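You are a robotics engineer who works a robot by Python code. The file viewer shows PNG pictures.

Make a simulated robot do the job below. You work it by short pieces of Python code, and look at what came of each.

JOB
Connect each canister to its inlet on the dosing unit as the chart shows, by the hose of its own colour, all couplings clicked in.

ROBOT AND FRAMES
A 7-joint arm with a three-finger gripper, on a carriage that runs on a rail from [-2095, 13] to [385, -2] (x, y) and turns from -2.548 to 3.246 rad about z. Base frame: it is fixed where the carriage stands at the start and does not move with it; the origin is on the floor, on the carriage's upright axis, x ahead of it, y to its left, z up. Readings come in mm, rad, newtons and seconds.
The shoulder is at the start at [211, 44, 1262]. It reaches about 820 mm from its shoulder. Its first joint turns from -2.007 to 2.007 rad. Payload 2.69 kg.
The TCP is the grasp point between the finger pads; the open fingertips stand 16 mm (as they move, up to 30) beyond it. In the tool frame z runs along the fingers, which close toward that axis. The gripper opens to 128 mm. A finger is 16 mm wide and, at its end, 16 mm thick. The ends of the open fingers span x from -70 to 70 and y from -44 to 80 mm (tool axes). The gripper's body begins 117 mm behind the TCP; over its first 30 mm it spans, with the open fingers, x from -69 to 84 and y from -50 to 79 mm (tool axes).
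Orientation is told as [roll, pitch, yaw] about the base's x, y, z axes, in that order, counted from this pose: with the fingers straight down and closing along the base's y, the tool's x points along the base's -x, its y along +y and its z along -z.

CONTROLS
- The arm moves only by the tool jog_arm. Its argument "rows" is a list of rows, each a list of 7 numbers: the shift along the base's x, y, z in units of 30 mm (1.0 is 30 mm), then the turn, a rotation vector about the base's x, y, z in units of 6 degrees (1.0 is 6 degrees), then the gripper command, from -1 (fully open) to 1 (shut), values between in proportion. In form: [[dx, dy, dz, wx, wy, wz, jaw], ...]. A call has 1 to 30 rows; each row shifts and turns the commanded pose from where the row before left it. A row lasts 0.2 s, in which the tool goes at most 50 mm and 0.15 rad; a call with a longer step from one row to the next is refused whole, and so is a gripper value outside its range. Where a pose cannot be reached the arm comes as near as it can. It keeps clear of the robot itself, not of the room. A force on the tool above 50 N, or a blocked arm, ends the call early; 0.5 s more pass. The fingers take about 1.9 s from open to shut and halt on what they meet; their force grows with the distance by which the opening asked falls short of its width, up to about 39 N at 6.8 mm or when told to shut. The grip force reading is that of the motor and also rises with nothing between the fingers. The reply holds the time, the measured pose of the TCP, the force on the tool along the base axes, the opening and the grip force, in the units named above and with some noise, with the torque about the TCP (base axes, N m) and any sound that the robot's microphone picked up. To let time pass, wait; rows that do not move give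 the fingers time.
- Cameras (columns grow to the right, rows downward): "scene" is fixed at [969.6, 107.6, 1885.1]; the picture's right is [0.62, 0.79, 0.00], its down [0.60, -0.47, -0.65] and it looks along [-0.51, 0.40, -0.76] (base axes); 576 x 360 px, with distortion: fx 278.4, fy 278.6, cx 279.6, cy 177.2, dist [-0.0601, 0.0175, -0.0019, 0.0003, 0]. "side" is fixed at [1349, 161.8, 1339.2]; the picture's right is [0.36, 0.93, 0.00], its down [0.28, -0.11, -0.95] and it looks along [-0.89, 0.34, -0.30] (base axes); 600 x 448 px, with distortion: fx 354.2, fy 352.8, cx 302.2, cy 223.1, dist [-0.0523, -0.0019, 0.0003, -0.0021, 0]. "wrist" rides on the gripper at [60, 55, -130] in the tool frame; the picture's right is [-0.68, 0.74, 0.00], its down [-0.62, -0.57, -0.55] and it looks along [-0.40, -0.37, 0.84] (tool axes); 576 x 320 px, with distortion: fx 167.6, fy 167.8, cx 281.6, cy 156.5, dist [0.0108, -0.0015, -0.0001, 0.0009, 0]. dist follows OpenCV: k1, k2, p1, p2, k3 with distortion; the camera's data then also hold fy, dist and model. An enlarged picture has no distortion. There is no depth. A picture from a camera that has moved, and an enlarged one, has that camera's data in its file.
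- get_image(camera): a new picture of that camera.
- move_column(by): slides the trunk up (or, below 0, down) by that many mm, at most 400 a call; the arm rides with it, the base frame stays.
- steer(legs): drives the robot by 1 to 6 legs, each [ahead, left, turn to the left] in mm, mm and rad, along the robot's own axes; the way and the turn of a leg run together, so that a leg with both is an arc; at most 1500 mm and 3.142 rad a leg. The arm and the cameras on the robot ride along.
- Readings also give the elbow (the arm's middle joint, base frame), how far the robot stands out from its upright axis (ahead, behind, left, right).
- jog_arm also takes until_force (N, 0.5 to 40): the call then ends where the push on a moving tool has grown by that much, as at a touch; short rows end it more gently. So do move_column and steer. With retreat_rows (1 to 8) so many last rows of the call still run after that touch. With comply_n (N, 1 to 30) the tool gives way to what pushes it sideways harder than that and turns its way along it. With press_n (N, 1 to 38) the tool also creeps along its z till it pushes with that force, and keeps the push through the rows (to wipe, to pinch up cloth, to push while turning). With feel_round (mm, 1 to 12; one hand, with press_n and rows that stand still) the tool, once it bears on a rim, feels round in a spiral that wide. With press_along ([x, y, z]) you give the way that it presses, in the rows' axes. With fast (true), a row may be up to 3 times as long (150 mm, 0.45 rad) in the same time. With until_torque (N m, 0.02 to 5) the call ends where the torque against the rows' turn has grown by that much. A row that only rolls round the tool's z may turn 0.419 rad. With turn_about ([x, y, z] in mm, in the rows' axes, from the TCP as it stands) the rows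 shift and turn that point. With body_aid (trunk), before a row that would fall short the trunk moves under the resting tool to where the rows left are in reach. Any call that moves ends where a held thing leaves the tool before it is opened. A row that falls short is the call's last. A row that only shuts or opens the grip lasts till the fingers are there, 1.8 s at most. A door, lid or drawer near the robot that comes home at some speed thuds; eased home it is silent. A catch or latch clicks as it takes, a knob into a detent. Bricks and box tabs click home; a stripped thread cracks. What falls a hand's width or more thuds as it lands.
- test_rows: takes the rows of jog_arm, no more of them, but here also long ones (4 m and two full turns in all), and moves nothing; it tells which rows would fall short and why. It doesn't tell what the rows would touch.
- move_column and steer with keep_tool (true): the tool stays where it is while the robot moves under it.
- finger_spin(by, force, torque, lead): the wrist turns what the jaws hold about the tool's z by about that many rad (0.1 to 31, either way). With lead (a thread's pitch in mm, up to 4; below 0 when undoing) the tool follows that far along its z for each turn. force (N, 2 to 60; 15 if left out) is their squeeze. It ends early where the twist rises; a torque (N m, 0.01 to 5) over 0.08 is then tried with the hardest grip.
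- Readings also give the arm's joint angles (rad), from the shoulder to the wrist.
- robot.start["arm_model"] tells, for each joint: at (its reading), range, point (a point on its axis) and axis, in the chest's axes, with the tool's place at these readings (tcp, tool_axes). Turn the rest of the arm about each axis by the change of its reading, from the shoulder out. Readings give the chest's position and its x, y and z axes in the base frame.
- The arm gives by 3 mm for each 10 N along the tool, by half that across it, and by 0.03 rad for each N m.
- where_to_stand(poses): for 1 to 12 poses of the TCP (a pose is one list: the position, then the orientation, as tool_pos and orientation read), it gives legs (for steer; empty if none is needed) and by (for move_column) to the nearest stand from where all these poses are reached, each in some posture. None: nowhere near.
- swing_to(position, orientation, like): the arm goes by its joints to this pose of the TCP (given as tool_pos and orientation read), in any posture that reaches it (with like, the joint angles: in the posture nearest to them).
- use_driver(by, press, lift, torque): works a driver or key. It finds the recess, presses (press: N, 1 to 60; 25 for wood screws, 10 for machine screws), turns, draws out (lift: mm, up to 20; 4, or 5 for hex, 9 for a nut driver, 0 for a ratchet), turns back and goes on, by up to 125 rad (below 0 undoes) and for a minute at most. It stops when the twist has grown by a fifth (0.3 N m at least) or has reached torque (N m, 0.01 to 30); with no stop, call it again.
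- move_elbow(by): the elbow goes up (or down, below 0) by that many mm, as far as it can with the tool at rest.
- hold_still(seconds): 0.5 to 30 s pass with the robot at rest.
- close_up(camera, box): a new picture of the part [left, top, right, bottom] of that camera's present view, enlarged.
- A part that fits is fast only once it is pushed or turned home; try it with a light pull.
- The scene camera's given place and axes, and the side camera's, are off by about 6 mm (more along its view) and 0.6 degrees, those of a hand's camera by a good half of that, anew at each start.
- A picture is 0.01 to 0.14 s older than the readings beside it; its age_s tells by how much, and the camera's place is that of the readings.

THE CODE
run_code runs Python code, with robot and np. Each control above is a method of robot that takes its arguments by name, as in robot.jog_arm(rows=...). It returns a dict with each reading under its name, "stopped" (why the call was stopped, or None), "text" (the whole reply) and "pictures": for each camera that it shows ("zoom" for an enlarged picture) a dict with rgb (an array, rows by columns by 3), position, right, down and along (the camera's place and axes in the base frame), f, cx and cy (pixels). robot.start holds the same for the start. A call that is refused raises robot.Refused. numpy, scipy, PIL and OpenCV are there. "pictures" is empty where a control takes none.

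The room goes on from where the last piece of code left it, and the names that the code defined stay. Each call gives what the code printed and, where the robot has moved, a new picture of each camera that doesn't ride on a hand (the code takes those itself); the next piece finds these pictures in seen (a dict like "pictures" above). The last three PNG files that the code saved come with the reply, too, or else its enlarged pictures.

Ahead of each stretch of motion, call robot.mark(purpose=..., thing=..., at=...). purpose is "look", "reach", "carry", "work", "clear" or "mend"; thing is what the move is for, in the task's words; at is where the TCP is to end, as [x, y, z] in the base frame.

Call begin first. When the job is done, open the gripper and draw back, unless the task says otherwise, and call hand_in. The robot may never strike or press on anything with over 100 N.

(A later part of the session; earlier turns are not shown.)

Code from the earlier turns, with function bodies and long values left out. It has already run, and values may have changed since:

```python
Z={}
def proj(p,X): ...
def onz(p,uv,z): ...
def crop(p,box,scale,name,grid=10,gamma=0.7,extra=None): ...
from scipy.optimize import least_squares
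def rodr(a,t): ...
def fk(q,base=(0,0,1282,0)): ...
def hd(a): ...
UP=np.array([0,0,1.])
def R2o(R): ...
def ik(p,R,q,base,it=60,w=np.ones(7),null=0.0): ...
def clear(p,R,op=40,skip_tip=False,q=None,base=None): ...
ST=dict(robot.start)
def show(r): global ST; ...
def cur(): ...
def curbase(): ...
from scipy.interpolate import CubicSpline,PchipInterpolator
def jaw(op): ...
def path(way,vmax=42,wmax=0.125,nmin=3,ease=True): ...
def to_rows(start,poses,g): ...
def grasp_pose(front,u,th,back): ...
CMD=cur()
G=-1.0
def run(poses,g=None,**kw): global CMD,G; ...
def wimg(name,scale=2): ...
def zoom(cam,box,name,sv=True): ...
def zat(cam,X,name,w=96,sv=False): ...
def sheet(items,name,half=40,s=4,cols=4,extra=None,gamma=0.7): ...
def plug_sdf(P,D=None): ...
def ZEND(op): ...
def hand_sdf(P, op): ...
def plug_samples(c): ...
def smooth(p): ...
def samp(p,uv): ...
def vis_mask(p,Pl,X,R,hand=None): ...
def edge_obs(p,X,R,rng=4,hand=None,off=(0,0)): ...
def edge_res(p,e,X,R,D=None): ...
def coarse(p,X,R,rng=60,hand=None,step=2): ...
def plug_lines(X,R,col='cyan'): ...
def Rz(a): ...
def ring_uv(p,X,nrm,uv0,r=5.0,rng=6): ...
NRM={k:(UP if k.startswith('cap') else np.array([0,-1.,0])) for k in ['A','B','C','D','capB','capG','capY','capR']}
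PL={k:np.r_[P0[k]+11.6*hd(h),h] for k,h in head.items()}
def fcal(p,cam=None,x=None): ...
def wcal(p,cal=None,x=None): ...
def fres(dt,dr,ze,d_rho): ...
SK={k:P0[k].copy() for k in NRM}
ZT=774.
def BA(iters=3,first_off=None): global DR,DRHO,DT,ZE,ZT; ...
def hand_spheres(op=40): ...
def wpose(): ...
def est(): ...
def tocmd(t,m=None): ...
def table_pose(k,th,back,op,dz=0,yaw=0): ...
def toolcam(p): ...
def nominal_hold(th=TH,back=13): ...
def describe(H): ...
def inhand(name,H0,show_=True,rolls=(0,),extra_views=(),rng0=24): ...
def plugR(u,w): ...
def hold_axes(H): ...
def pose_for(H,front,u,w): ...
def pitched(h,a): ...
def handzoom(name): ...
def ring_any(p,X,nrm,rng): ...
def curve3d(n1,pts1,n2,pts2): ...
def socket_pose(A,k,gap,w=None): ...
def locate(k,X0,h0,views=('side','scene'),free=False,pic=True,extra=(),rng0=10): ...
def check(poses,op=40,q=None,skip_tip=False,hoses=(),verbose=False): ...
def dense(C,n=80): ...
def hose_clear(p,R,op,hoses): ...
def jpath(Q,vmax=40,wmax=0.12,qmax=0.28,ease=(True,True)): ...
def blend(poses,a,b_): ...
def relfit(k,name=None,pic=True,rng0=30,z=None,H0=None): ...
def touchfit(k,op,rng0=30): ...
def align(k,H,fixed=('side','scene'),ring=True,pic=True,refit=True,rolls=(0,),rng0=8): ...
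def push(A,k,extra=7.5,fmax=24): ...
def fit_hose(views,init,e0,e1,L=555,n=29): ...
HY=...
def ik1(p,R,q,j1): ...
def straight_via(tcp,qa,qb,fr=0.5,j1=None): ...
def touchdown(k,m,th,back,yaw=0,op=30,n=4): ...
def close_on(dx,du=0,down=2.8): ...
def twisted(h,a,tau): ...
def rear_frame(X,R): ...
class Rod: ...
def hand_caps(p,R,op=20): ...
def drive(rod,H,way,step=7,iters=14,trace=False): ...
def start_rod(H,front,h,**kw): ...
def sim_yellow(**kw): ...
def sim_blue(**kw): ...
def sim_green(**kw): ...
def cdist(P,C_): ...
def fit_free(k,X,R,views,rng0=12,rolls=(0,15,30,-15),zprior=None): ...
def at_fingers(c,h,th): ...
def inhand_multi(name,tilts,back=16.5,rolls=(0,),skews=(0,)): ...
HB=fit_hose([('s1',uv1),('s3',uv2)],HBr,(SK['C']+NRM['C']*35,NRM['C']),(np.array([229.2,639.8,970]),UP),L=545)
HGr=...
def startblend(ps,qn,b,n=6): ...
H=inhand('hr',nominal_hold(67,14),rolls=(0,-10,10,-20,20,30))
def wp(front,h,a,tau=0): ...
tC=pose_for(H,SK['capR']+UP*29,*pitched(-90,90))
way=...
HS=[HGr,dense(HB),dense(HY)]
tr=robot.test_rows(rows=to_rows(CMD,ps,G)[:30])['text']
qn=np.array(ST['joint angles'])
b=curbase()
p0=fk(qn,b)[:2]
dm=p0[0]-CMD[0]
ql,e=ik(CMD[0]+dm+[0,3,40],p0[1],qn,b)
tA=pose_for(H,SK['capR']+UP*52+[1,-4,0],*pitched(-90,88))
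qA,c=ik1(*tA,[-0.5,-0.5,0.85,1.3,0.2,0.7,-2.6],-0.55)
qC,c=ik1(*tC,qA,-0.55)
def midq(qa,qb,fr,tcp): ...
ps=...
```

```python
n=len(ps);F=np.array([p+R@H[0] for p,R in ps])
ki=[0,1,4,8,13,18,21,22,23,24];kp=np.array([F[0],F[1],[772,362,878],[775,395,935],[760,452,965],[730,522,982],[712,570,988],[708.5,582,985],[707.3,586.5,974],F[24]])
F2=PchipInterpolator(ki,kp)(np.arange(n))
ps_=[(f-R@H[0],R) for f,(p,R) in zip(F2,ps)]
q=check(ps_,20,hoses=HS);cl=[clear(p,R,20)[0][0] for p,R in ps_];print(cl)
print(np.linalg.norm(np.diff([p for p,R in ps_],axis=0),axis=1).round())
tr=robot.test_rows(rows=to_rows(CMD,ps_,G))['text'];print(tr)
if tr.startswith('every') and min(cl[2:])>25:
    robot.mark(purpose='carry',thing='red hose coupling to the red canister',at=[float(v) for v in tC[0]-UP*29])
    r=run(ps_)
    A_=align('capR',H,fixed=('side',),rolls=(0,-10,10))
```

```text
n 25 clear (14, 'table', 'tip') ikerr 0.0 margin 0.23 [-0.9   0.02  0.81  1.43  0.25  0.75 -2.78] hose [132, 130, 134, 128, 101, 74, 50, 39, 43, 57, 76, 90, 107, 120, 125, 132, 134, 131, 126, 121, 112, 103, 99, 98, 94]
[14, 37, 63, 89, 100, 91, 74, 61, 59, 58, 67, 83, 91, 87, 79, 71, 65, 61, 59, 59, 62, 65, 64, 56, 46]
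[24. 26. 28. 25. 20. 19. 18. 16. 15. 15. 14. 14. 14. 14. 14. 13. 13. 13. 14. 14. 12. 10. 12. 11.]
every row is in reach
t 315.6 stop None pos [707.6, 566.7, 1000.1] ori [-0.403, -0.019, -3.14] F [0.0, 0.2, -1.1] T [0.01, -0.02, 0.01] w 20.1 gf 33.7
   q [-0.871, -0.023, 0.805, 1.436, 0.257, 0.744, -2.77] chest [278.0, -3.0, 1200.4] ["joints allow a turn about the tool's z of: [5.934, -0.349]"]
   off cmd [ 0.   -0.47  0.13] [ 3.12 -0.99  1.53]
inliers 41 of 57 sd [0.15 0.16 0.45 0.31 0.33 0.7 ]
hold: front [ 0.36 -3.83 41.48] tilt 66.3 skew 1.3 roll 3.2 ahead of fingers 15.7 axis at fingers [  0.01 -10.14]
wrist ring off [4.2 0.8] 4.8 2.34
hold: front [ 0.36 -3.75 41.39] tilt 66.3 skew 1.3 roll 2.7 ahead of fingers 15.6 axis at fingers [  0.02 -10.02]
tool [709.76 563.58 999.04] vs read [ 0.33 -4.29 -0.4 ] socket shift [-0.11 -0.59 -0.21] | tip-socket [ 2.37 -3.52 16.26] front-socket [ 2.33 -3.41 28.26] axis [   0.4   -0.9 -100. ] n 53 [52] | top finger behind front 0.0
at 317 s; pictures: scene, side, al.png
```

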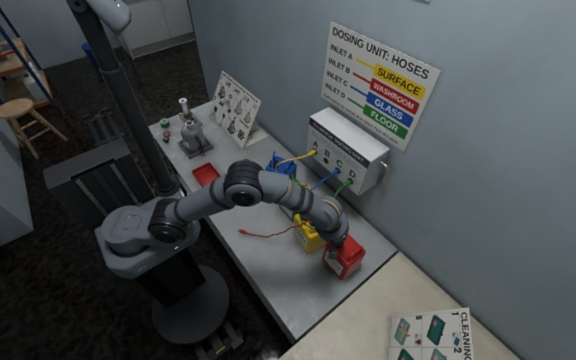

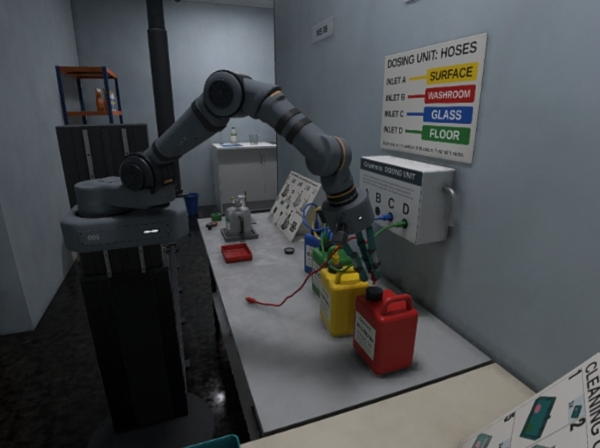

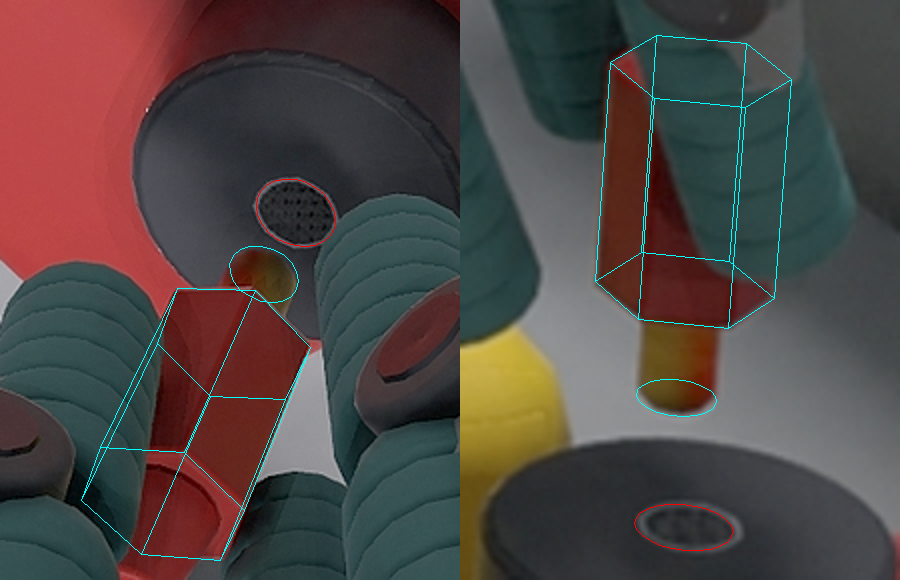

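```python
t=socket_pose(A_,'capR',14.5)
r=run(path([CMD,t],vmax=7,nmin=3))
A_=align('capR',A_['H'],fixed=('side',))
```

```text
t 320.8 stop None pos [706.6, 570.2, 985.1] ori [-0.415, -0.019, -3.14] F [0.2, 0.4, 0.2] T [-0.03, -0.02, -0.04] w 20.1 gf 33.9
   q [-0.866, -0.035, 0.833, 1.456, 0.318, 0.688, -2.796] chest [277.9, -2.8, 1200.4] ["joints allow a turn about the tool's z of: [5.934, -0.349]"]
   off cmd [ 1.19 -0.07 -0.93] [ 6.4  -4.63  1.28]
inliers 42 of 58 sd [0.14 0.15 0.41 0.32 0.33 0.72]
hold: front [ 0.46 -3.6  41.49] tilt 66.0 skew 1.5 roll 3.2 ahead of fingers 15.8 axis at fingers [  0.06 -10.01]
wrist ring off [1.4 2.2] 4.7 0.7
hold: front [ 0.46 -3.57 41.4 ] tilt 66.1 skew 1.4 roll 2.6 ahead of fingers 15.7 axis at fingers [ 0.07 -9.92]
tool [706.89 567.59 985.3 ] vs read [-0.75 -3.12  0.34] socket shift [-0.02  0.01  0.02] | tip-socket [-0.53  0.06  2.37] front-socket [-0.59  0.12 14.37] axis [   0.5   -0.5 -100. ] n 53 [49] | top finger behind front -0.0
at 321 s; pictures: scene, side, al.png
```

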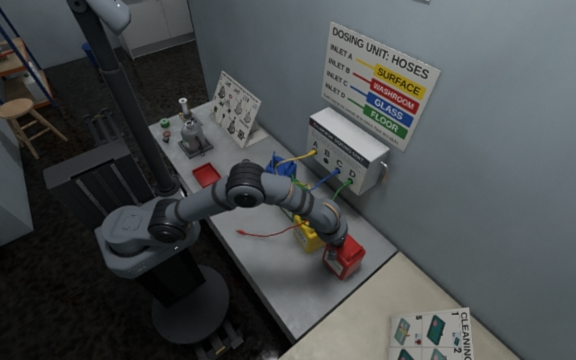

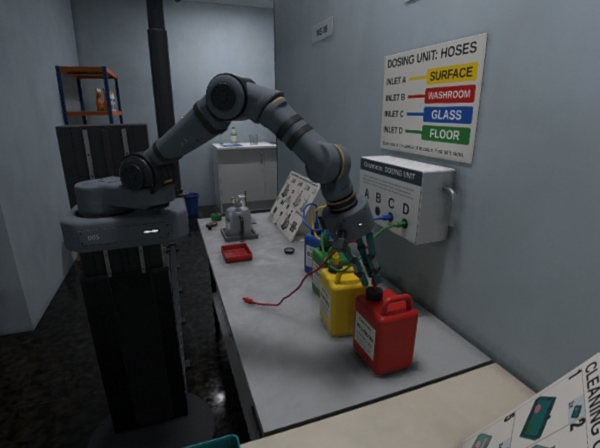

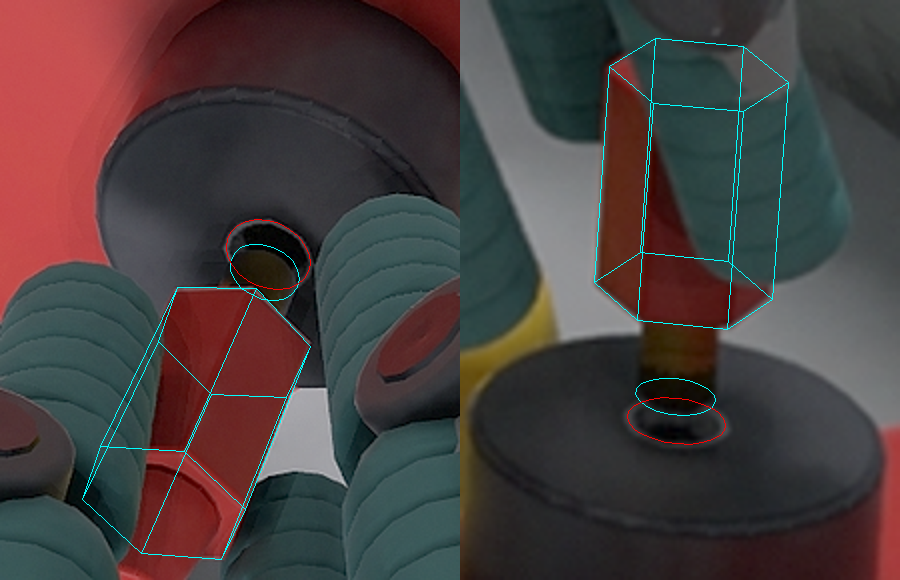

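```python
seat=socket_pose(A_,'capR',0)
robot.mark(purpose='work',thing='red hose coupling into the red canister',at=[float(v) for v in seat[0]])
r=push(A_,'capR')
if 'snap' in r['text']:
    c=CMD
    r=run([(c[0]+NRM['capR']*d,c[1]) for d in (4,7,8.8,10.0)])
zat('side',SK['capR']+UP*10,'cR',w=70,sv=True)
zoom('side',[230,240,390,360],'s1');zoom('scene',[225,190,345,265],'s2')
```

```text
t 322.8 stop None pos [707.9, 569.8, 980.2] ori [-0.428, -0.025, -3.14] F [0.7, 0.5, 4.2] T [0.14, -0.04, 0.01] w 20.1 gf 34.2
   q [-0.852, -0.044, 0.845, 1.466, 0.368, 0.663, -2.834] chest [277.7, -3.3, 1200.5] ["joints allow a turn about the tool's z of: [5.934, -0.349]"]
   off cmd [ 1.73 -0.16  2.24] [14.22 -3.49  0.92]
t 324.9 stop None pos [706.9, 569.9, 970.6] ori [-0.432, -0.024, -3.142] F [-0.8, -0.8, 11.2] T [0.23, 0.05, 0.03] w 20.1 gf 34.0
   q [-0.845, -0.052, 0.867, 1.468, 0.4, 0.639, -2.854] chest [277.6, -2.2, 1200.4] ["joints allow a turn about the tool's z of: [5.934, -0.175]", 'heard: snap']
   off cmd [ 0.73 -0.06  6.54] [18.22 -4.5  -1.18]
t 325.9 stop None pos [707.0, 570.2, 970.9] ori [-0.415, -0.027, -3.139] F [-0.1, 3.0, -6.7] T [0.04, -0.06, 0.03] w 20.1 gf 33.6
   q [-0.848, -0.051, 0.862, 1.461, 0.367, 0.656, -2.831] chest [278.2, -1.0, 1200.2] ["joints allow a turn about the tool's z of: [5.934, -0.349]"]
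   off cmd [ 0.83  0.24 -3.16] [ 1.23 -1.5   2.26]
at 327 s; pictures: scene, side, cR.png, s1.png, s2.png
```

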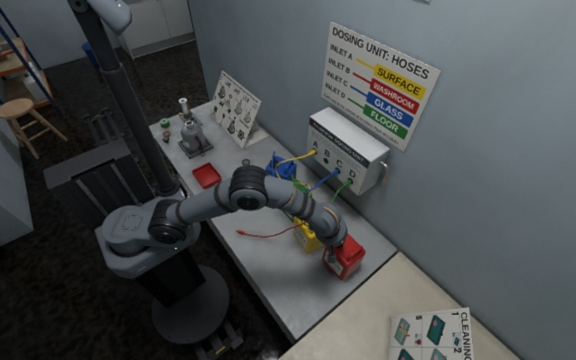

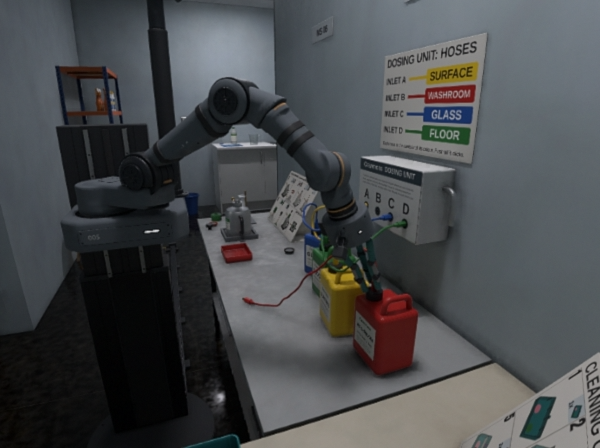

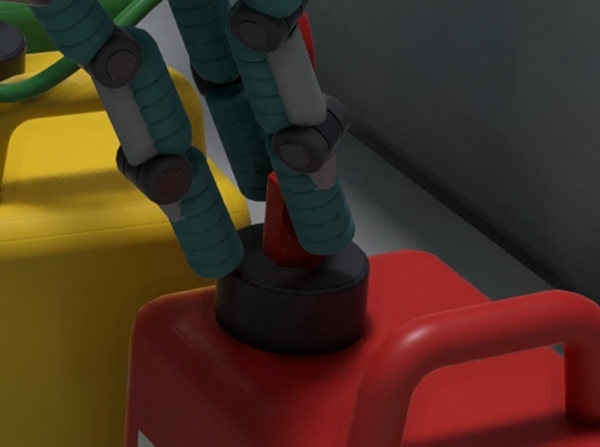

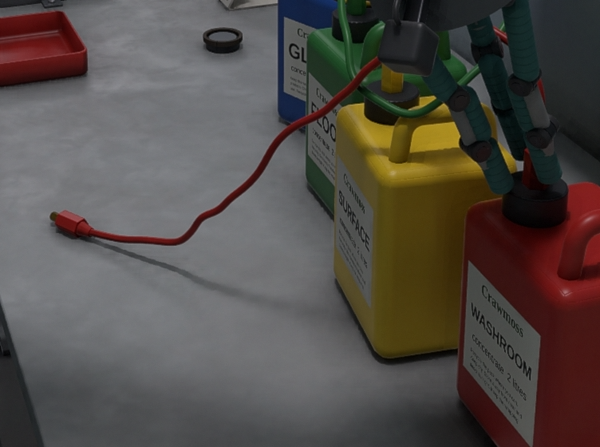

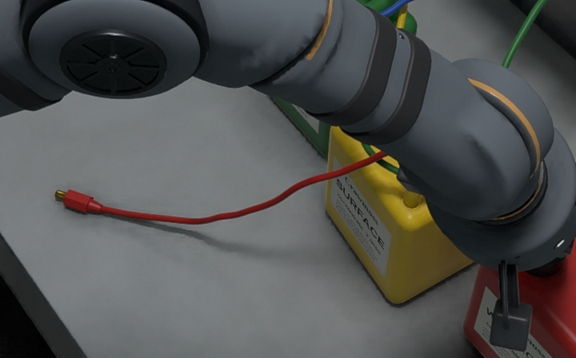

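```python
c0=(CMD[0]-UP*3,CMD[1])
ret=(c0[0]-c0[1][:,2]*70+[3,-22,0],c0[1])
robot.mark(purpose='clear',thing='red hose coupling in the red canister',at=[float(v) for v in ret[0]])
r=run([c0,c0],[G,jaw(30)])
r=run(path([c0,(c0[0]-c0[1][:,2]*28,c0[1]),ret],vmax=26,nmin=3))
zoom('side',[230,215,410,350],'s1',False);zoom('scene',[225,175,375,269],'s3',False)
a=crop(Z['s1'],(0,0,Z['s1']['rgb'].shape[1],Z['s1']['rgb'].shape[0]),2,'h1',grid=50)
a=crop(Z['s3'],(0,0,Z['s3']['rgb'].shape[1],Z['s3']['rgb'].shape[0]),2,'h2',grid=50)
```

```text
t 327.7 stop None pos [708.4, 568.6, 972.1] ori [-0.417, -0.026, -3.139] F [-0.4, -0.4, -0.1] T [-0.01, -0.01, -0.01] w 29.9 gf 0.0
   q [-0.846, -0.051, 0.864, 1.461, 0.367, 0.656, -2.833] chest [277.6, -2.1, 1200.6] ["joints allow a turn about the tool's z of: [5.934, -0.349]"]
   off cmd [ 2.23 -1.36  1.04] [ 3.23 -2.49  2.21]
t 329.3 stop None pos [711.1, 518.1, 1034.5] ori [-0.42, -0.025, -3.138] F [0.3, 0.0, 0.9] T [0.01, -0.02, -0.02] w 29.9 gf 0.0
   q [-0.777, -0.061, 0.632, 1.628, 0.314, 0.745, -2.868] chest [277.6, -2.2, 1200.6] ["joints allow a turn about the tool's z of: [6.109, -0.175]"]
   off cmd [ 0.1  -1.72 -0.63] [ 6.23 -3.49  3.13]
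at 329 s; pictures: scene, side, h1.png, h2.png
```

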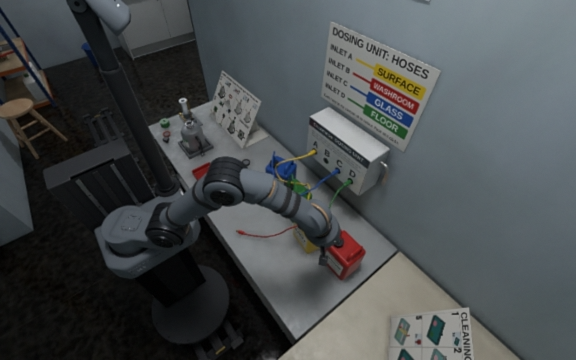

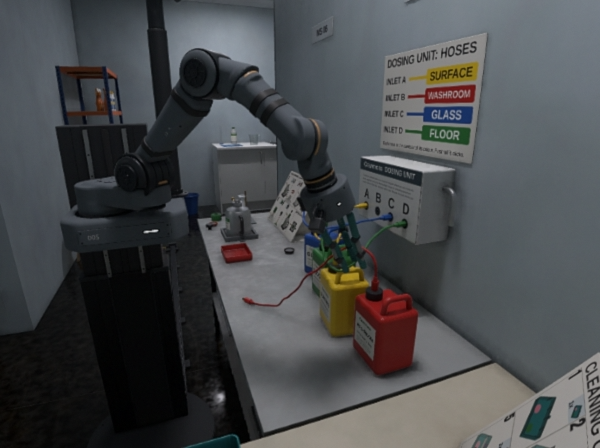

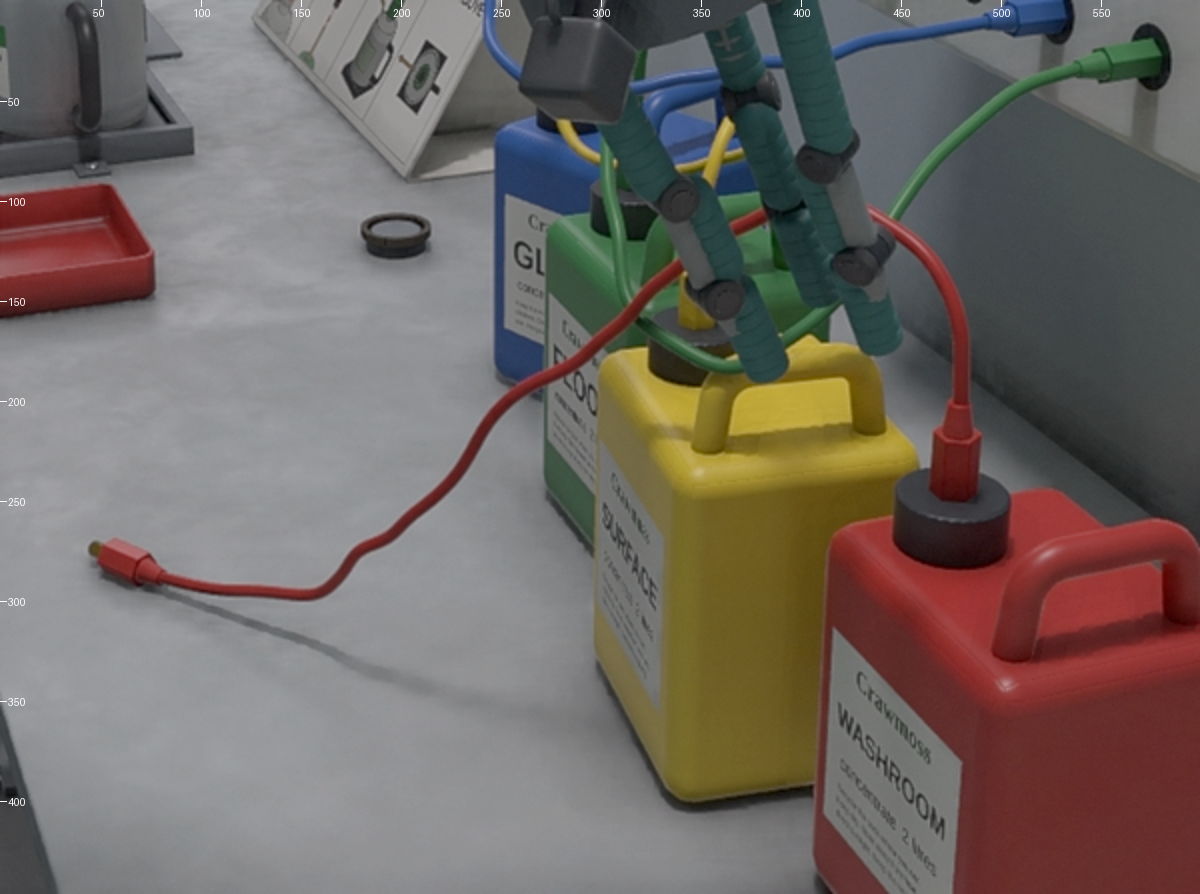

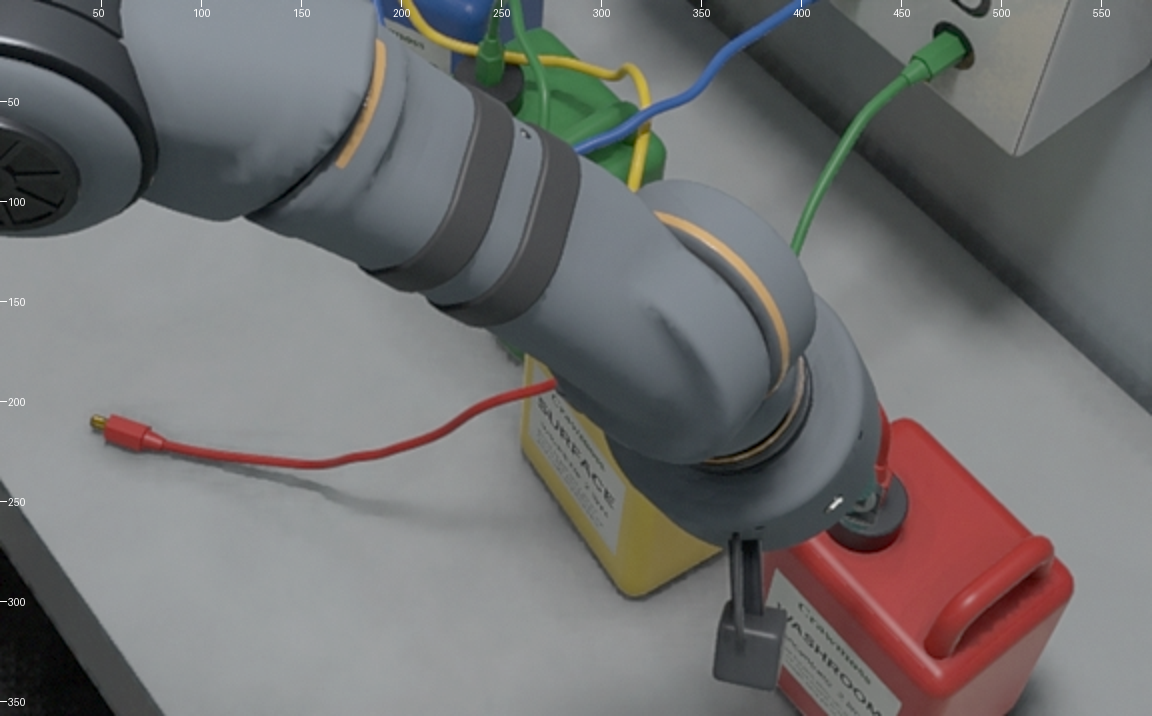

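```python
X0=onz(Z['s3'],(54,213),ZT);X1=onz(Z['s3'],(72,219),ZT);print(X0,X1,onz(Z['s1'],(52,276),ZT))
h0=np.degrees(np.arctan2(*(X0-X1)[[1,0]]));print(h0)
X,R=locate('R2',X0,h0,free=True);R2P=(X,R)
uv1=[(82,289),(110,295),(155,298),(170,288),(180,275),(200,263),(230,237),(250,203),(280,185),(315,155),(340,133),(375,108),(440,108),(470,130),(481,165),(479,202)]
uv2=[(82,223),(120,229),(160,232),(200,223),(235,206),(275,192),(441,210),(442,235)]
init=[X-35*R[:,0],[450,420,790],[530,480,880],[590,520,970],[650,560,1030],[700,585,1020],[707,587,970]]
HR=fit_hose([('s1',uv1),('s3',uv2)],init,(X-35*R[:,0],-R[:,0]),(SK['capR']+UP*35,UP),L=545)
print(HR[::2].round())
HRd=dense(HR,200)
a=crop(Z['s1'],(0,0,Z['s1']['rgb'].shape[1],Z['s1']['rgb'].shape[0]),2,'h1',grid=50,extra=[(HR,'white')])
a=crop(Z['s3'],(0,0,Z['s3']['rgb'].shape[1],Z['s3']['rgb'].shape[0]),2,'h2',grid=50,extra=[(HR,'white')])
print(hose_clear(*cur(),30,[HRd]))
```

```text
[348.96 344.81 765.86] [369.05 357.59 765.86] [346.24 342.83 765.86]
-147.53060401116932
R2 [349.77 344.9  766.03] heading -148.6 pitch -0.6 roll 2.3 inl 0.91 [92, 93]
cost 26.7
[[ 380.  363.  766.]
 [ 410.  387.  770.]
 [ 441.  408.  780.]
 [ 468.  426.  802.]
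 [ 490.  440.  830.]
 [ 512.  456.  858.]
 [ 529.  470.  890.]
 [ 548.  485.  921.]
 [ 569.  504.  948.]
 [ 587.  523.  976.]
 [ 607.  541. 1004.]
 [ 634.  561. 1024.]
 [ 667.  580. 1027.]
 [ 697.  590. 1006.]
 [ 707.  587.  969.]]
29.823044908103157
at 329 s; pictures: lo.png, h1.png, h2.png
```

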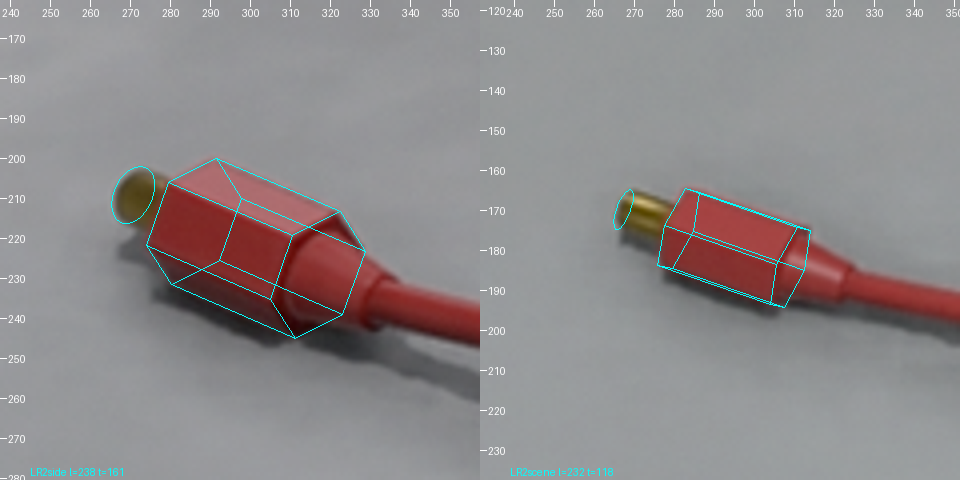

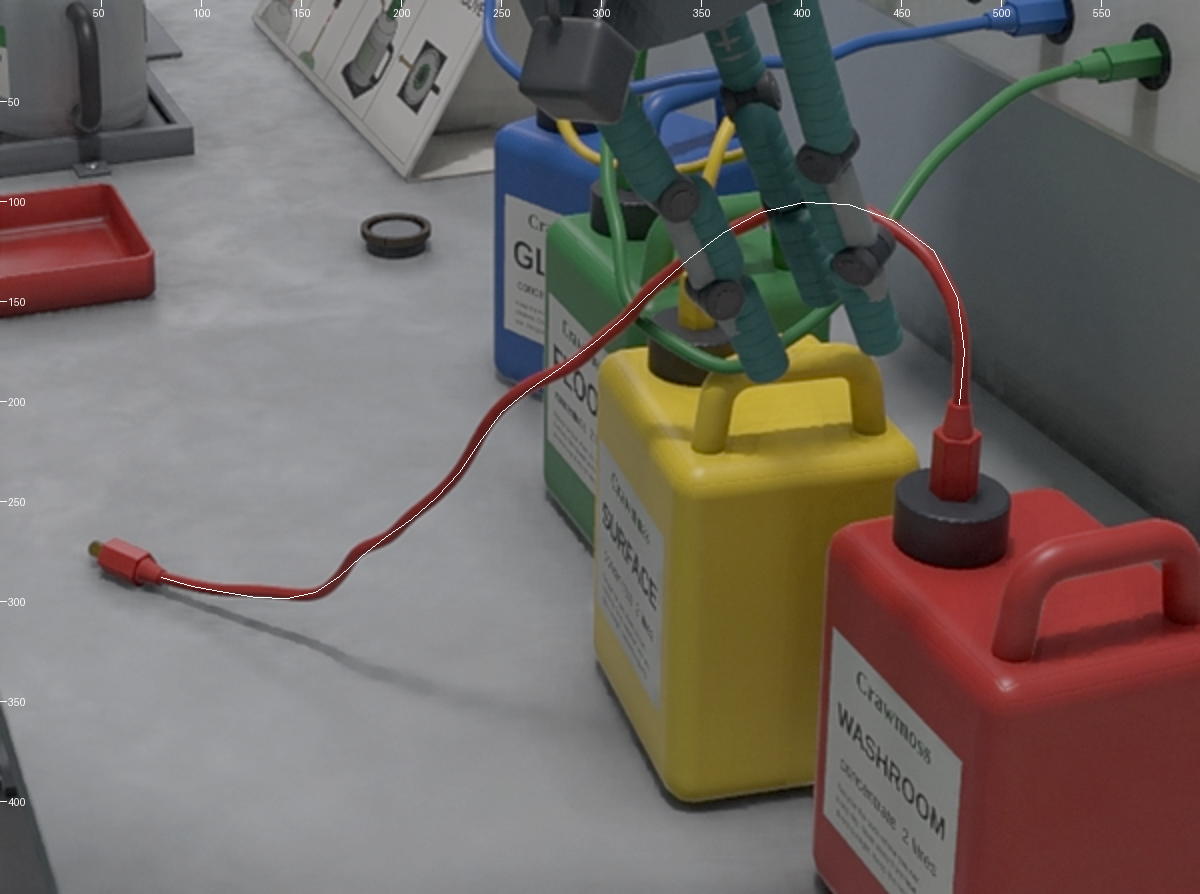

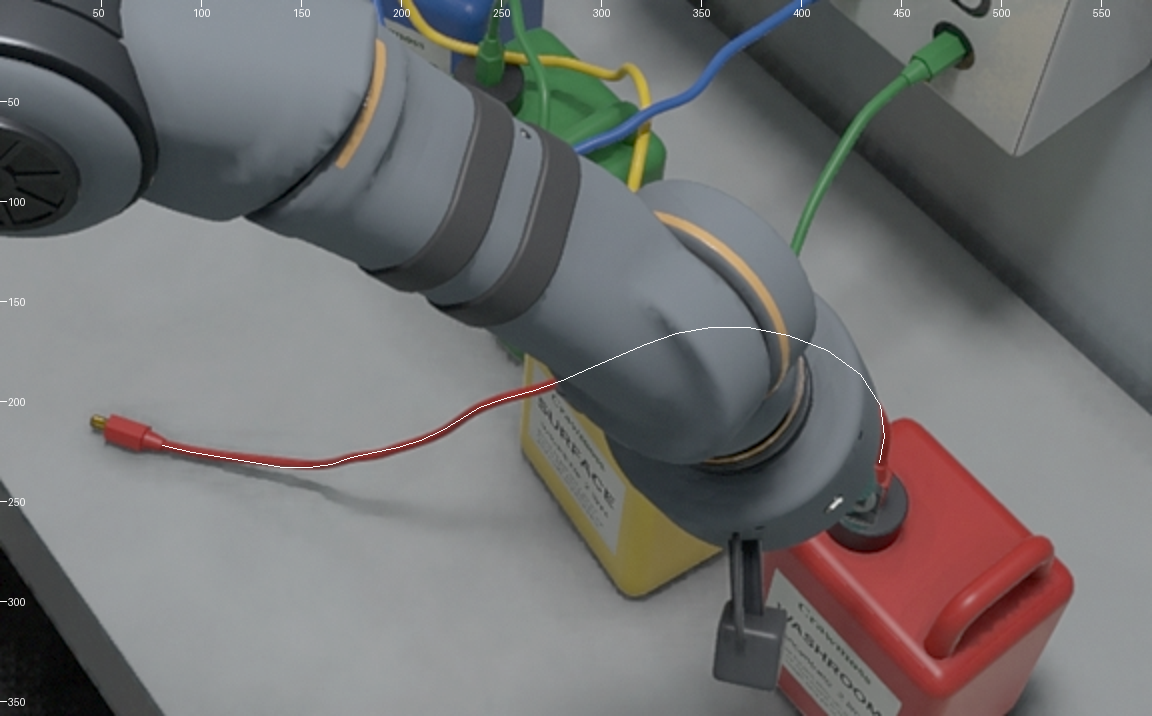

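```python
b=curbase();PL['R2'][3]=211.4
for th in (66,69):
    for yaw in (-8,-12,-15,-18,-21,-24):
        op=30 if yaw>-12 else 34
        t=table_pose('R2',th,17,op,yaw=yaw)
        q,e=ik(*t,[-1.0,-0.2,1.75,1.6,1.0,1.12,-2.4],b,null=0.1)
        print(th,yaw,'hose %.1f'%hose_clear(*t,op,[HRd]),'green %.0f'%hose_clear(*t,op,[HGr]),'e %.1f'%e,q.round(2),clear(*t,op,True,q,b))
```

```text
66 -8 hose -22.5 green 39 e 0.0 [-0.77 -0.36  1.79  0.96  0.11  1.75 -1.86] [(-5, 'cY', 'wr'), (3, 'hY', 'wr'), (33, 'table', 'body')]
66 -12 hose -26.4 green 57 e 0.0 [-0.73 -0.38  1.76  1.06  0.2   1.67 -1.85] [(13, 'cY', 'wr'), (21, 'hY', 'wr'), (34, 'table', 'body')]
66 -15 hose -25.8 green 70 e 0.0 [-0.71 -0.38  1.74  1.13  0.26  1.61 -1.85] [(27, 'cY', 'wr'), (34, 'table', 'body'), (35, 'hY', 'wr')]
66 -18 hose -16.9 green 84 e 0.0 [-0.69 -0.38  1.72  1.2   0.32  1.55 -1.86] [(34, 'table', 'body'), (41, 'cY', 'wr'), (49, 'hY', 'wr')]
66 -21 hose -7.8 green 98 e 0.0 [-0.68 -0.37  1.71  1.26  0.38  1.5  -1.87] [(34, 'table', 'body'), (55, 'cY', 'wr'), (63, 'hY', 'wr')]
66 -24 hose -3.3 green 104 e 0.0 [-0.67 -0.35  1.7   1.33  0.44  1.46 -1.89] [(34, 'table', 'body'), (69, 'cY', 'wr'), (78, 'hY', 'wr')]
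69 -8 hose -24.4 green 44 e 0.0 [-0.81 -0.29  1.87  0.82  0.03  1.9  -1.9 ] [(-8, 'cY', 'wr'), (6, 'hY', 'wr'), (25, 'table', 'body')]
69 -12 hose -22.9 green 62 e 0.0 [-0.75 -0.34  1.84  0.93  0.13  1.8  -1.88] [(11, 'cY', 'wr'), (24, 'hY', 'wr'), (26, 'table', 'body')]
69 -15 hose -21.4 green 76 e 0.0 [-0.72 -0.35  1.81  1.01  0.2   1.73 -1.87] [(25, 'cY', 'wr'), (26, 'table', 'body'), (38, 'hY', 'wr')]
69 -18 hose -14.0 green 89 e 0.0 [-0.7  -0.36  1.79  1.08  0.26  1.67 -1.88] [(26, 'table', 'body'), (40, 'cY', 'wr'), (52, 'hY', 'wr')]
69 -21 hose -5.5 green 103 e 0.0 [-0.68 -0.35  1.78  1.15  0.33  1.61 -1.89] [(26, 'table', 'body'), (54, 'cY', 'wr'), (66, 'hY', 'wr')]
69 -24 hose -5.2 green 109 e 0.0 [-0.67 -0.34  1.76  1.22  0.38  1.56 -1.9 ] [(26, 'table', 'body'), (69, 'cY', 'wr'), (80, 'hY', 'wr')]
at 329 s; pictures: none, as the robot has not moved
```

```python
zoom('side',[240,268,320,328],'n1',False);zoom('scene',[232,208,312,258],'n2',False)
def trace(p,u0,u1,step=12):
    im=p['rgb'].astype(float);red=np.clip(im[...,0]-1.0*np.maximum(im[...,1],im[...,2])-18,0,None);out=[]
    for u in range(u0,u1,step):
        c=red[:,u-1:u+2].mean(1);i=c.argmax()
        if c[i]<8: continue
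        lo=i;hi=i
        while lo>0 and c[lo-1]>c[i]*0.35: lo-=1
        while hi<len(c)-1 and c[hi+1]>c[i]*0.35: hi+=1
        out.append((u,(lo+hi)/2))
    return out
e=R2P[0]-35*R2P[1][:,0]
t1=trace(Z['n1'],int(proj(Z['n1'],e)[0])+4,595);t2=trace(Z['n2'],int(proj(Z['n2'],e)[0])+4,500)
HR=fit_hose([('s1',uv1[8:]),('s3',uv2[5:]),('n1',t1),('n2',t2)],HR,(e,-R2P[1][:,0]),(SK['capR']+UP*35,UP),L=545,n=41)
print(HR[:16].round(1));HRd=dense(HR,250)
crop(Z['n1'],(0,0,600,448),2,'h1',grid=0,extra=[(HR,'white')]);crop(Z['n2'],(0,0,576,360),2,'h2',grid=0,extra=[(HR,'white')])
def parts(p,R,op,hose):
    P=(hose-p)@R;rho=op/2+8;o={}
    for a in (210,330):
        e_=hd(a);t=hd(a+90);ze=ZEND(op)
        o['f%d'%a]=np.maximum(np.linalg.norm(P[:,:2]-(e_*rho)[:2],axis=-1)-8.3,np.maximum(P[:,2]-ze,ze-90-P[:,2])).min()
        for dz in (42,86):
            Q=P-(e_*(rho+6)+[0,0,ze-dz]);s=Q@t
            o['k%d_%d'%(a,dz)]=np.maximum(np.linalg.norm(Q-s[:,None]*t,axis=-1)-9,np.abs(s)-12).min()
    o['body']=np.maximum(np.linalg.norm(P[:,:2],axis=-1)-52,np.maximum(P[:,2]+117,-200-P[:,2])).min()
    o['box']=(np.linalg.norm(P-[-50,0,-160],axis=1)-28).min()
    return {k:round(float(v-3),1) for k,v in o.items() if v<15}
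for th in (62,66,69):
    for yaw in (-15,-18,-21,-24,-28):
        for op in (34,):
            print(th,yaw,op,parts(*table_pose('R2',th,17,op,yaw=yaw),op,HRd))
```

```text
cost 16.8
[[379.6 363.1 766.4]
 [390.3 371.3 768.4]
 [401.2 379.3 770.3]
 [411.9 387.2 773. ]
 [422.2 395.4 776.5]
 [432.6 403.6 779.7]
 [443.2 411.7 782.6]
 [453.6 418.8 787.5]
 [462.8 423.9 796. ]
 [470.5 427.2 806.7]
 [477.8 430.5 817.7]
 [486.6 435.6 826.6]
 [495.2 441.7 835.1]
 [502.4 447.3 845.3]
 [509.9 453.1 855.1]
 [517.1 458.6 865.2]]
62 -15 34 {'f210': 5.4, 'k210_42': 1.4, 'k210_86': 3.0, 'body': -5.1, 'box': -17.9}
62 -18 34 {'f210': 4.1, 'k210_42': 0.3, 'k210_86': 5.8, 'body': 0.2, 'box': -14.3}
62 -21 34 {'f210': 2.8, 'k210_42': -0.7, 'k210_86': 9.2, 'body': 5.6, 'box': -7.5}
62 -24 34 {'f210': 1.7, 'k210_42': -2.2, 'body': 10.9, 'box': 0.3}
62 -28 34 {'f210': 0.3, 'k210_42': -4.4, 'box': 11.3}
66 -15 34 {'f210': 3.8, 'k210_42': -0.2, 'k210_86': -0.8, 'body': -9.0, 'box': -27.4}
66 -18 34 {'f210': 2.5, 'k210_42': -1.4, 'k210_86': 2.8, 'body': -3.0, 'box': -18.5}
66 -21 34 {'f210': 1.2, 'k210_42': -3.2, 'k210_86': 6.4, 'body': 2.7, 'box': -9.5}
66 -24 34 {'f210': 0.1, 'k210_42': -4.6, 'k210_86': 9.9, 'body': 8.5, 'box': -0.5}
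66 -28 34 {'f210': -1.3, 'k210_42': -6.6, 'box': 11.4}
69 -15 34 {'f210': 2.0, 'k210_42': -1.8, 'k210_86': -3.0, 'body': -10.6, 'box': -21.5}
69 -18 34 {'f210': 0.8, 'k210_42': -3.4, 'k210_86': 0.7, 'body': -4.2, 'box': -15.0}
69 -21 34 {'f210': -0.3, 'k210_42': -5.0, 'k210_86': 4.3, 'body': 1.7, 'box': -6.8}
69 -24 34 {'f210': -1.4, 'k210_42': -6.3, 'k210_86': 7.9, 'body': 7.3, 'box': 1.8}
69 -28 34 {'f210': -2.6, 'k210_42': -8.2}
at 329 s; pictures: h1.png, h2.png
```

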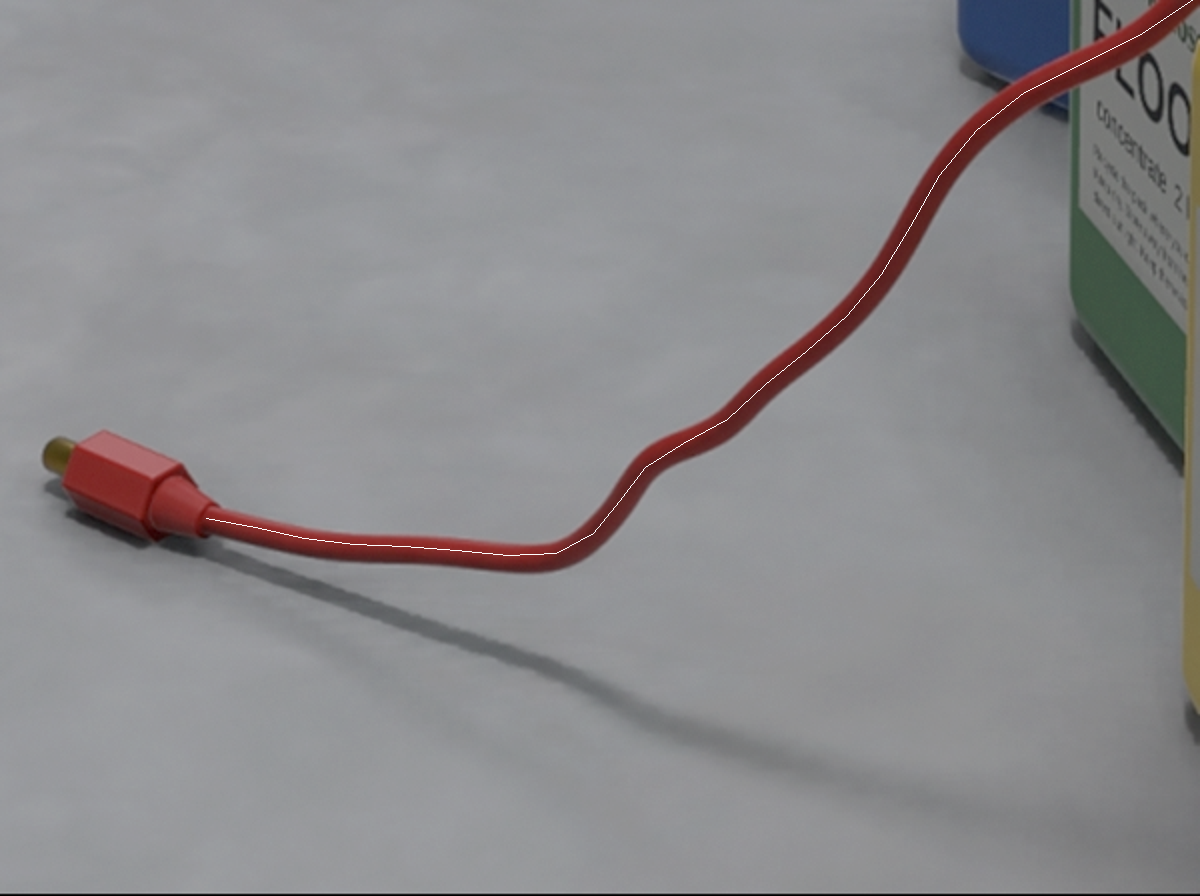

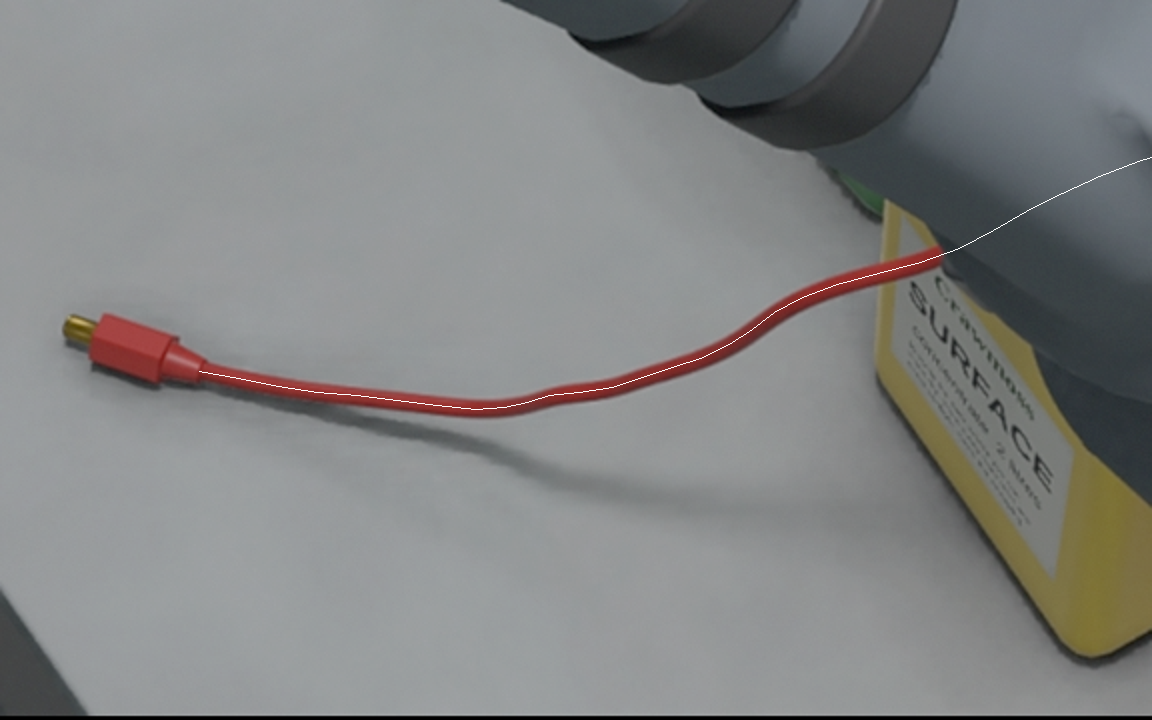

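```python
qn=np.array(ST['joint angles']);b=curbase()
tg=table_pose('R2',68,17,35,yaw=-21);u=hd(190.4);lf=hd(280.4)
pre=(tg[0]+UP*22-u*9+lf*2,tg[1])
qpre,c=ik1(*pre,[-0.68,-0.35,1.75,1.2,0.33,1.61,-1.89],-0.8)
ab=(pre[0]+UP*45-u*35+lf*18,rodr(lf,np.radians(8))@pre[1]);qab,c=ik1(*ab,qpre,-0.8);print(qpre,qab)
qm=midq(qn,qab,0.45,np.array([630,395,930.]))
ps,Q=jpath([qn,qm,qab,qpre],vmax=40,wmax=0.12)
ps=blend(startblend(ps,qn,b,n=6),None,pre)
HS=[HRd,HGr,dense(HB),dense(HY)]
for (p,R),q in zip(ps,Q): print(p.round(),R[:,2].round(2),q.round(2),clear(p,R,35,False,q,b)[0],round(hose_clear(p,R,35,HS)))
print(len(ps),robot.test_rows(rows=to_rows(CMD,ps,jaw(35))[:30])['text'])
```

```text
[-0.8  -0.17  1.67  1.31  0.29  1.56 -1.91] [-0.8  -0.1   1.38  1.61  0.28  1.37 -1.85]
[ 711.  513. 1030.] [-0.04  0.39 -0.92] [-0.78 -0.05  0.64  1.64  0.31  0.75 -2.85] (70, 'hR', 'tip') 34
[ 710.  499. 1020.] [-0.06  0.37 -0.93] [-0.78 -0.02  0.65  1.65  0.31  0.77 -2.82] (68, 'hR', 'tip') 43
[ 707.  480. 1006.] [-0.1   0.34 -0.93] [-0.78  0.01  0.67  1.68  0.31  0.8  -2.77] (74, 'hR', 'tip') 57
[701. 462. 992.] [-0.15  0.31 -0.94] [-0.78  0.04  0.69  1.7   0.31  0.83 -2.72] (73, 'hY', 'tip') 66
[693. 446. 980.] [-0.19  0.29 -0.94] [-0.78  0.07  0.71  1.72  0.31  0.86 -2.67] (72, 'hY', 'tip') 76
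[683. 432. 968.] [-0.24  0.26 -0.93] [-0.78  0.09  0.74  1.73  0.31  0.9  -2.62] (73, 'cY', 'tip') 86
[671. 420. 956.] [-0.3   0.24 -0.92] [-0.78  0.11  0.77  1.74  0.3   0.93 -2.57] (73, 'cY', 'tip') 84
[657. 409. 946.] [-0.35  0.22 -0.91] [-0.78  0.12  0.8   1.75  0.3   0.96 -2.51] (77, 'cY', 'tip') 78
[642. 400. 936.] [-0.41  0.2  -0.89] [-0.79  0.13  0.84  1.76  0.3   1.   -2.46] (83, 'cY', 'tip') 67
[625. 393. 927.] [-0.47  0.17 -0.87] [-0.79  0.13  0.88  1.76  0.3   1.04 -2.39] (87, 'cY', 'kn') 58
[605. 389. 919.] [-0.52  0.15 -0.84] [-0.79  0.12  0.92  1.76  0.3   1.07 -2.33] (89, 'cY', 'kn') 49
[584. 385. 909.] [-0.58  0.12 -0.81] [-0.79  0.11  0.97  1.75  0.29  1.11 -2.25] (94, 'cY', 'kn') 41
[562. 381. 901.] [-0.63  0.08 -0.77] [-0.79  0.08  1.02  1.74  0.29  1.15 -2.18] (99, 'cY', 'kn') 35
[538. 377. 892.] [-0.68  0.04 -0.73] [-0.79  0.05  1.08  1.72  0.29  1.18 -2.1 ] (95, 'table', 'tip') 31
[514. 372. 883.] [-0.72 -0.01 -0.69] [-0.8   0.02  1.14  1.71  0.29  1.22 -2.03] (87, 'table', 'tip') 30
[490. 366. 875.] [-0.77 -0.05 -0.64] [-0.8  -0.01  1.2   1.69  0.28  1.26 -1.96] (81, 'hY', 'box') 40
[464. 358. 866.] [-0.8  -0.1  -0.59] [-0.8  -0.05  1.27  1.66  0.28  1.3  -1.9 ] (75, 'table', 'tip') 40
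[438. 348. 857.] [-0.84 -0.15 -0.52] [-0.8  -0.09  1.36  1.63  0.28  1.35 -1.86] (68, 'table', 'tip') 36
[410. 342. 842.] [-0.88 -0.18 -0.43] [-0.8  -0.13  1.49  1.54  0.28  1.44 -1.86] (54, 'table', 'tip') 22
[397. 350. 820.] [-0.91 -0.18 -0.39] [-0.8  -0.16  1.61  1.39  0.28  1.52 -1.88] (33, 'table', 'tip') 6
[394. 357. 810.] [-0.91 -0.17 -0.37] [-0.8  -0.17  1.67  1.31  0.29  1.56 -1.91] (23, 'table', 'tip') -2
21 every row is in reach
at 329 s; pictures: scene, side
```

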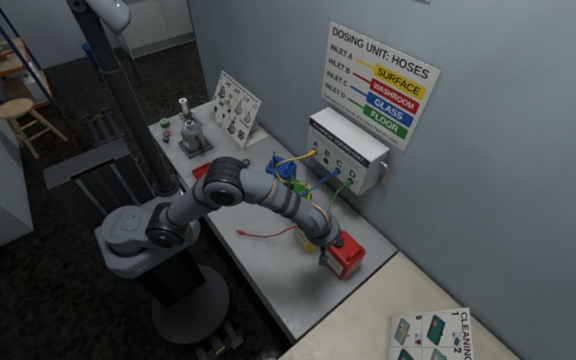

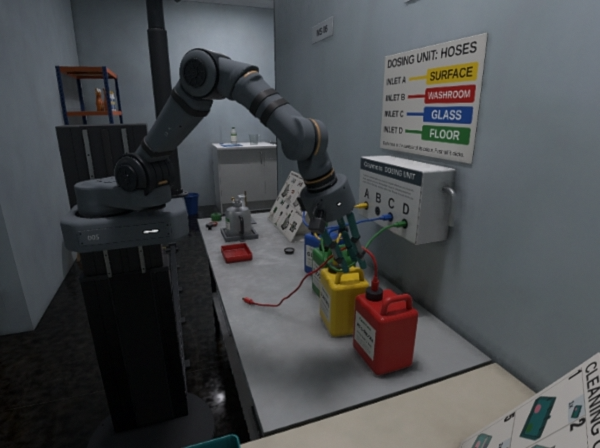

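```python
robot.mark(purpose='reach',thing='free coupling of the red hose',at=[float(v) for v in tg[0]])
r=run(ps,jaw(35))
m=relfit('R2')
zoom('side',[230,235,350,325],'s1');zoom('scene',[225,195,325,258],'s2')
```

```text
t 333.9 stop None pos [393.2, 356.4, 811.9] ori [1.19, 0.001, 1.756] F [-0.2, -0.5, -0.6] T [0.01, -0.02, 0.0] w 35.3 gf 0.1
   q [-0.86, -0.084, 1.658, 1.321, 0.262, 1.559, -1.913] chest [277.7, -2.2, 1200.6] ["joints allow a turn about the tool's z of: [4.887, -1.047]"]
   off cmd [-0.75 -0.77  1.94] [-1.56  2.94  3.69]
R2 seen [347.68 347.55 763.79] h 212.1 shift [-2.08  2.65 -2.24] dh 0.7 inl 33 56
hold: front [ -0.78 -25.52  62.26] tilt 68.1 skew 21.6 roll -0.1 ahead of fingers 40.8 axis at fingers [-15.81 -39.63]
at 334 s; pictures: scene, side, rel.png, s1.png, s2.png
```

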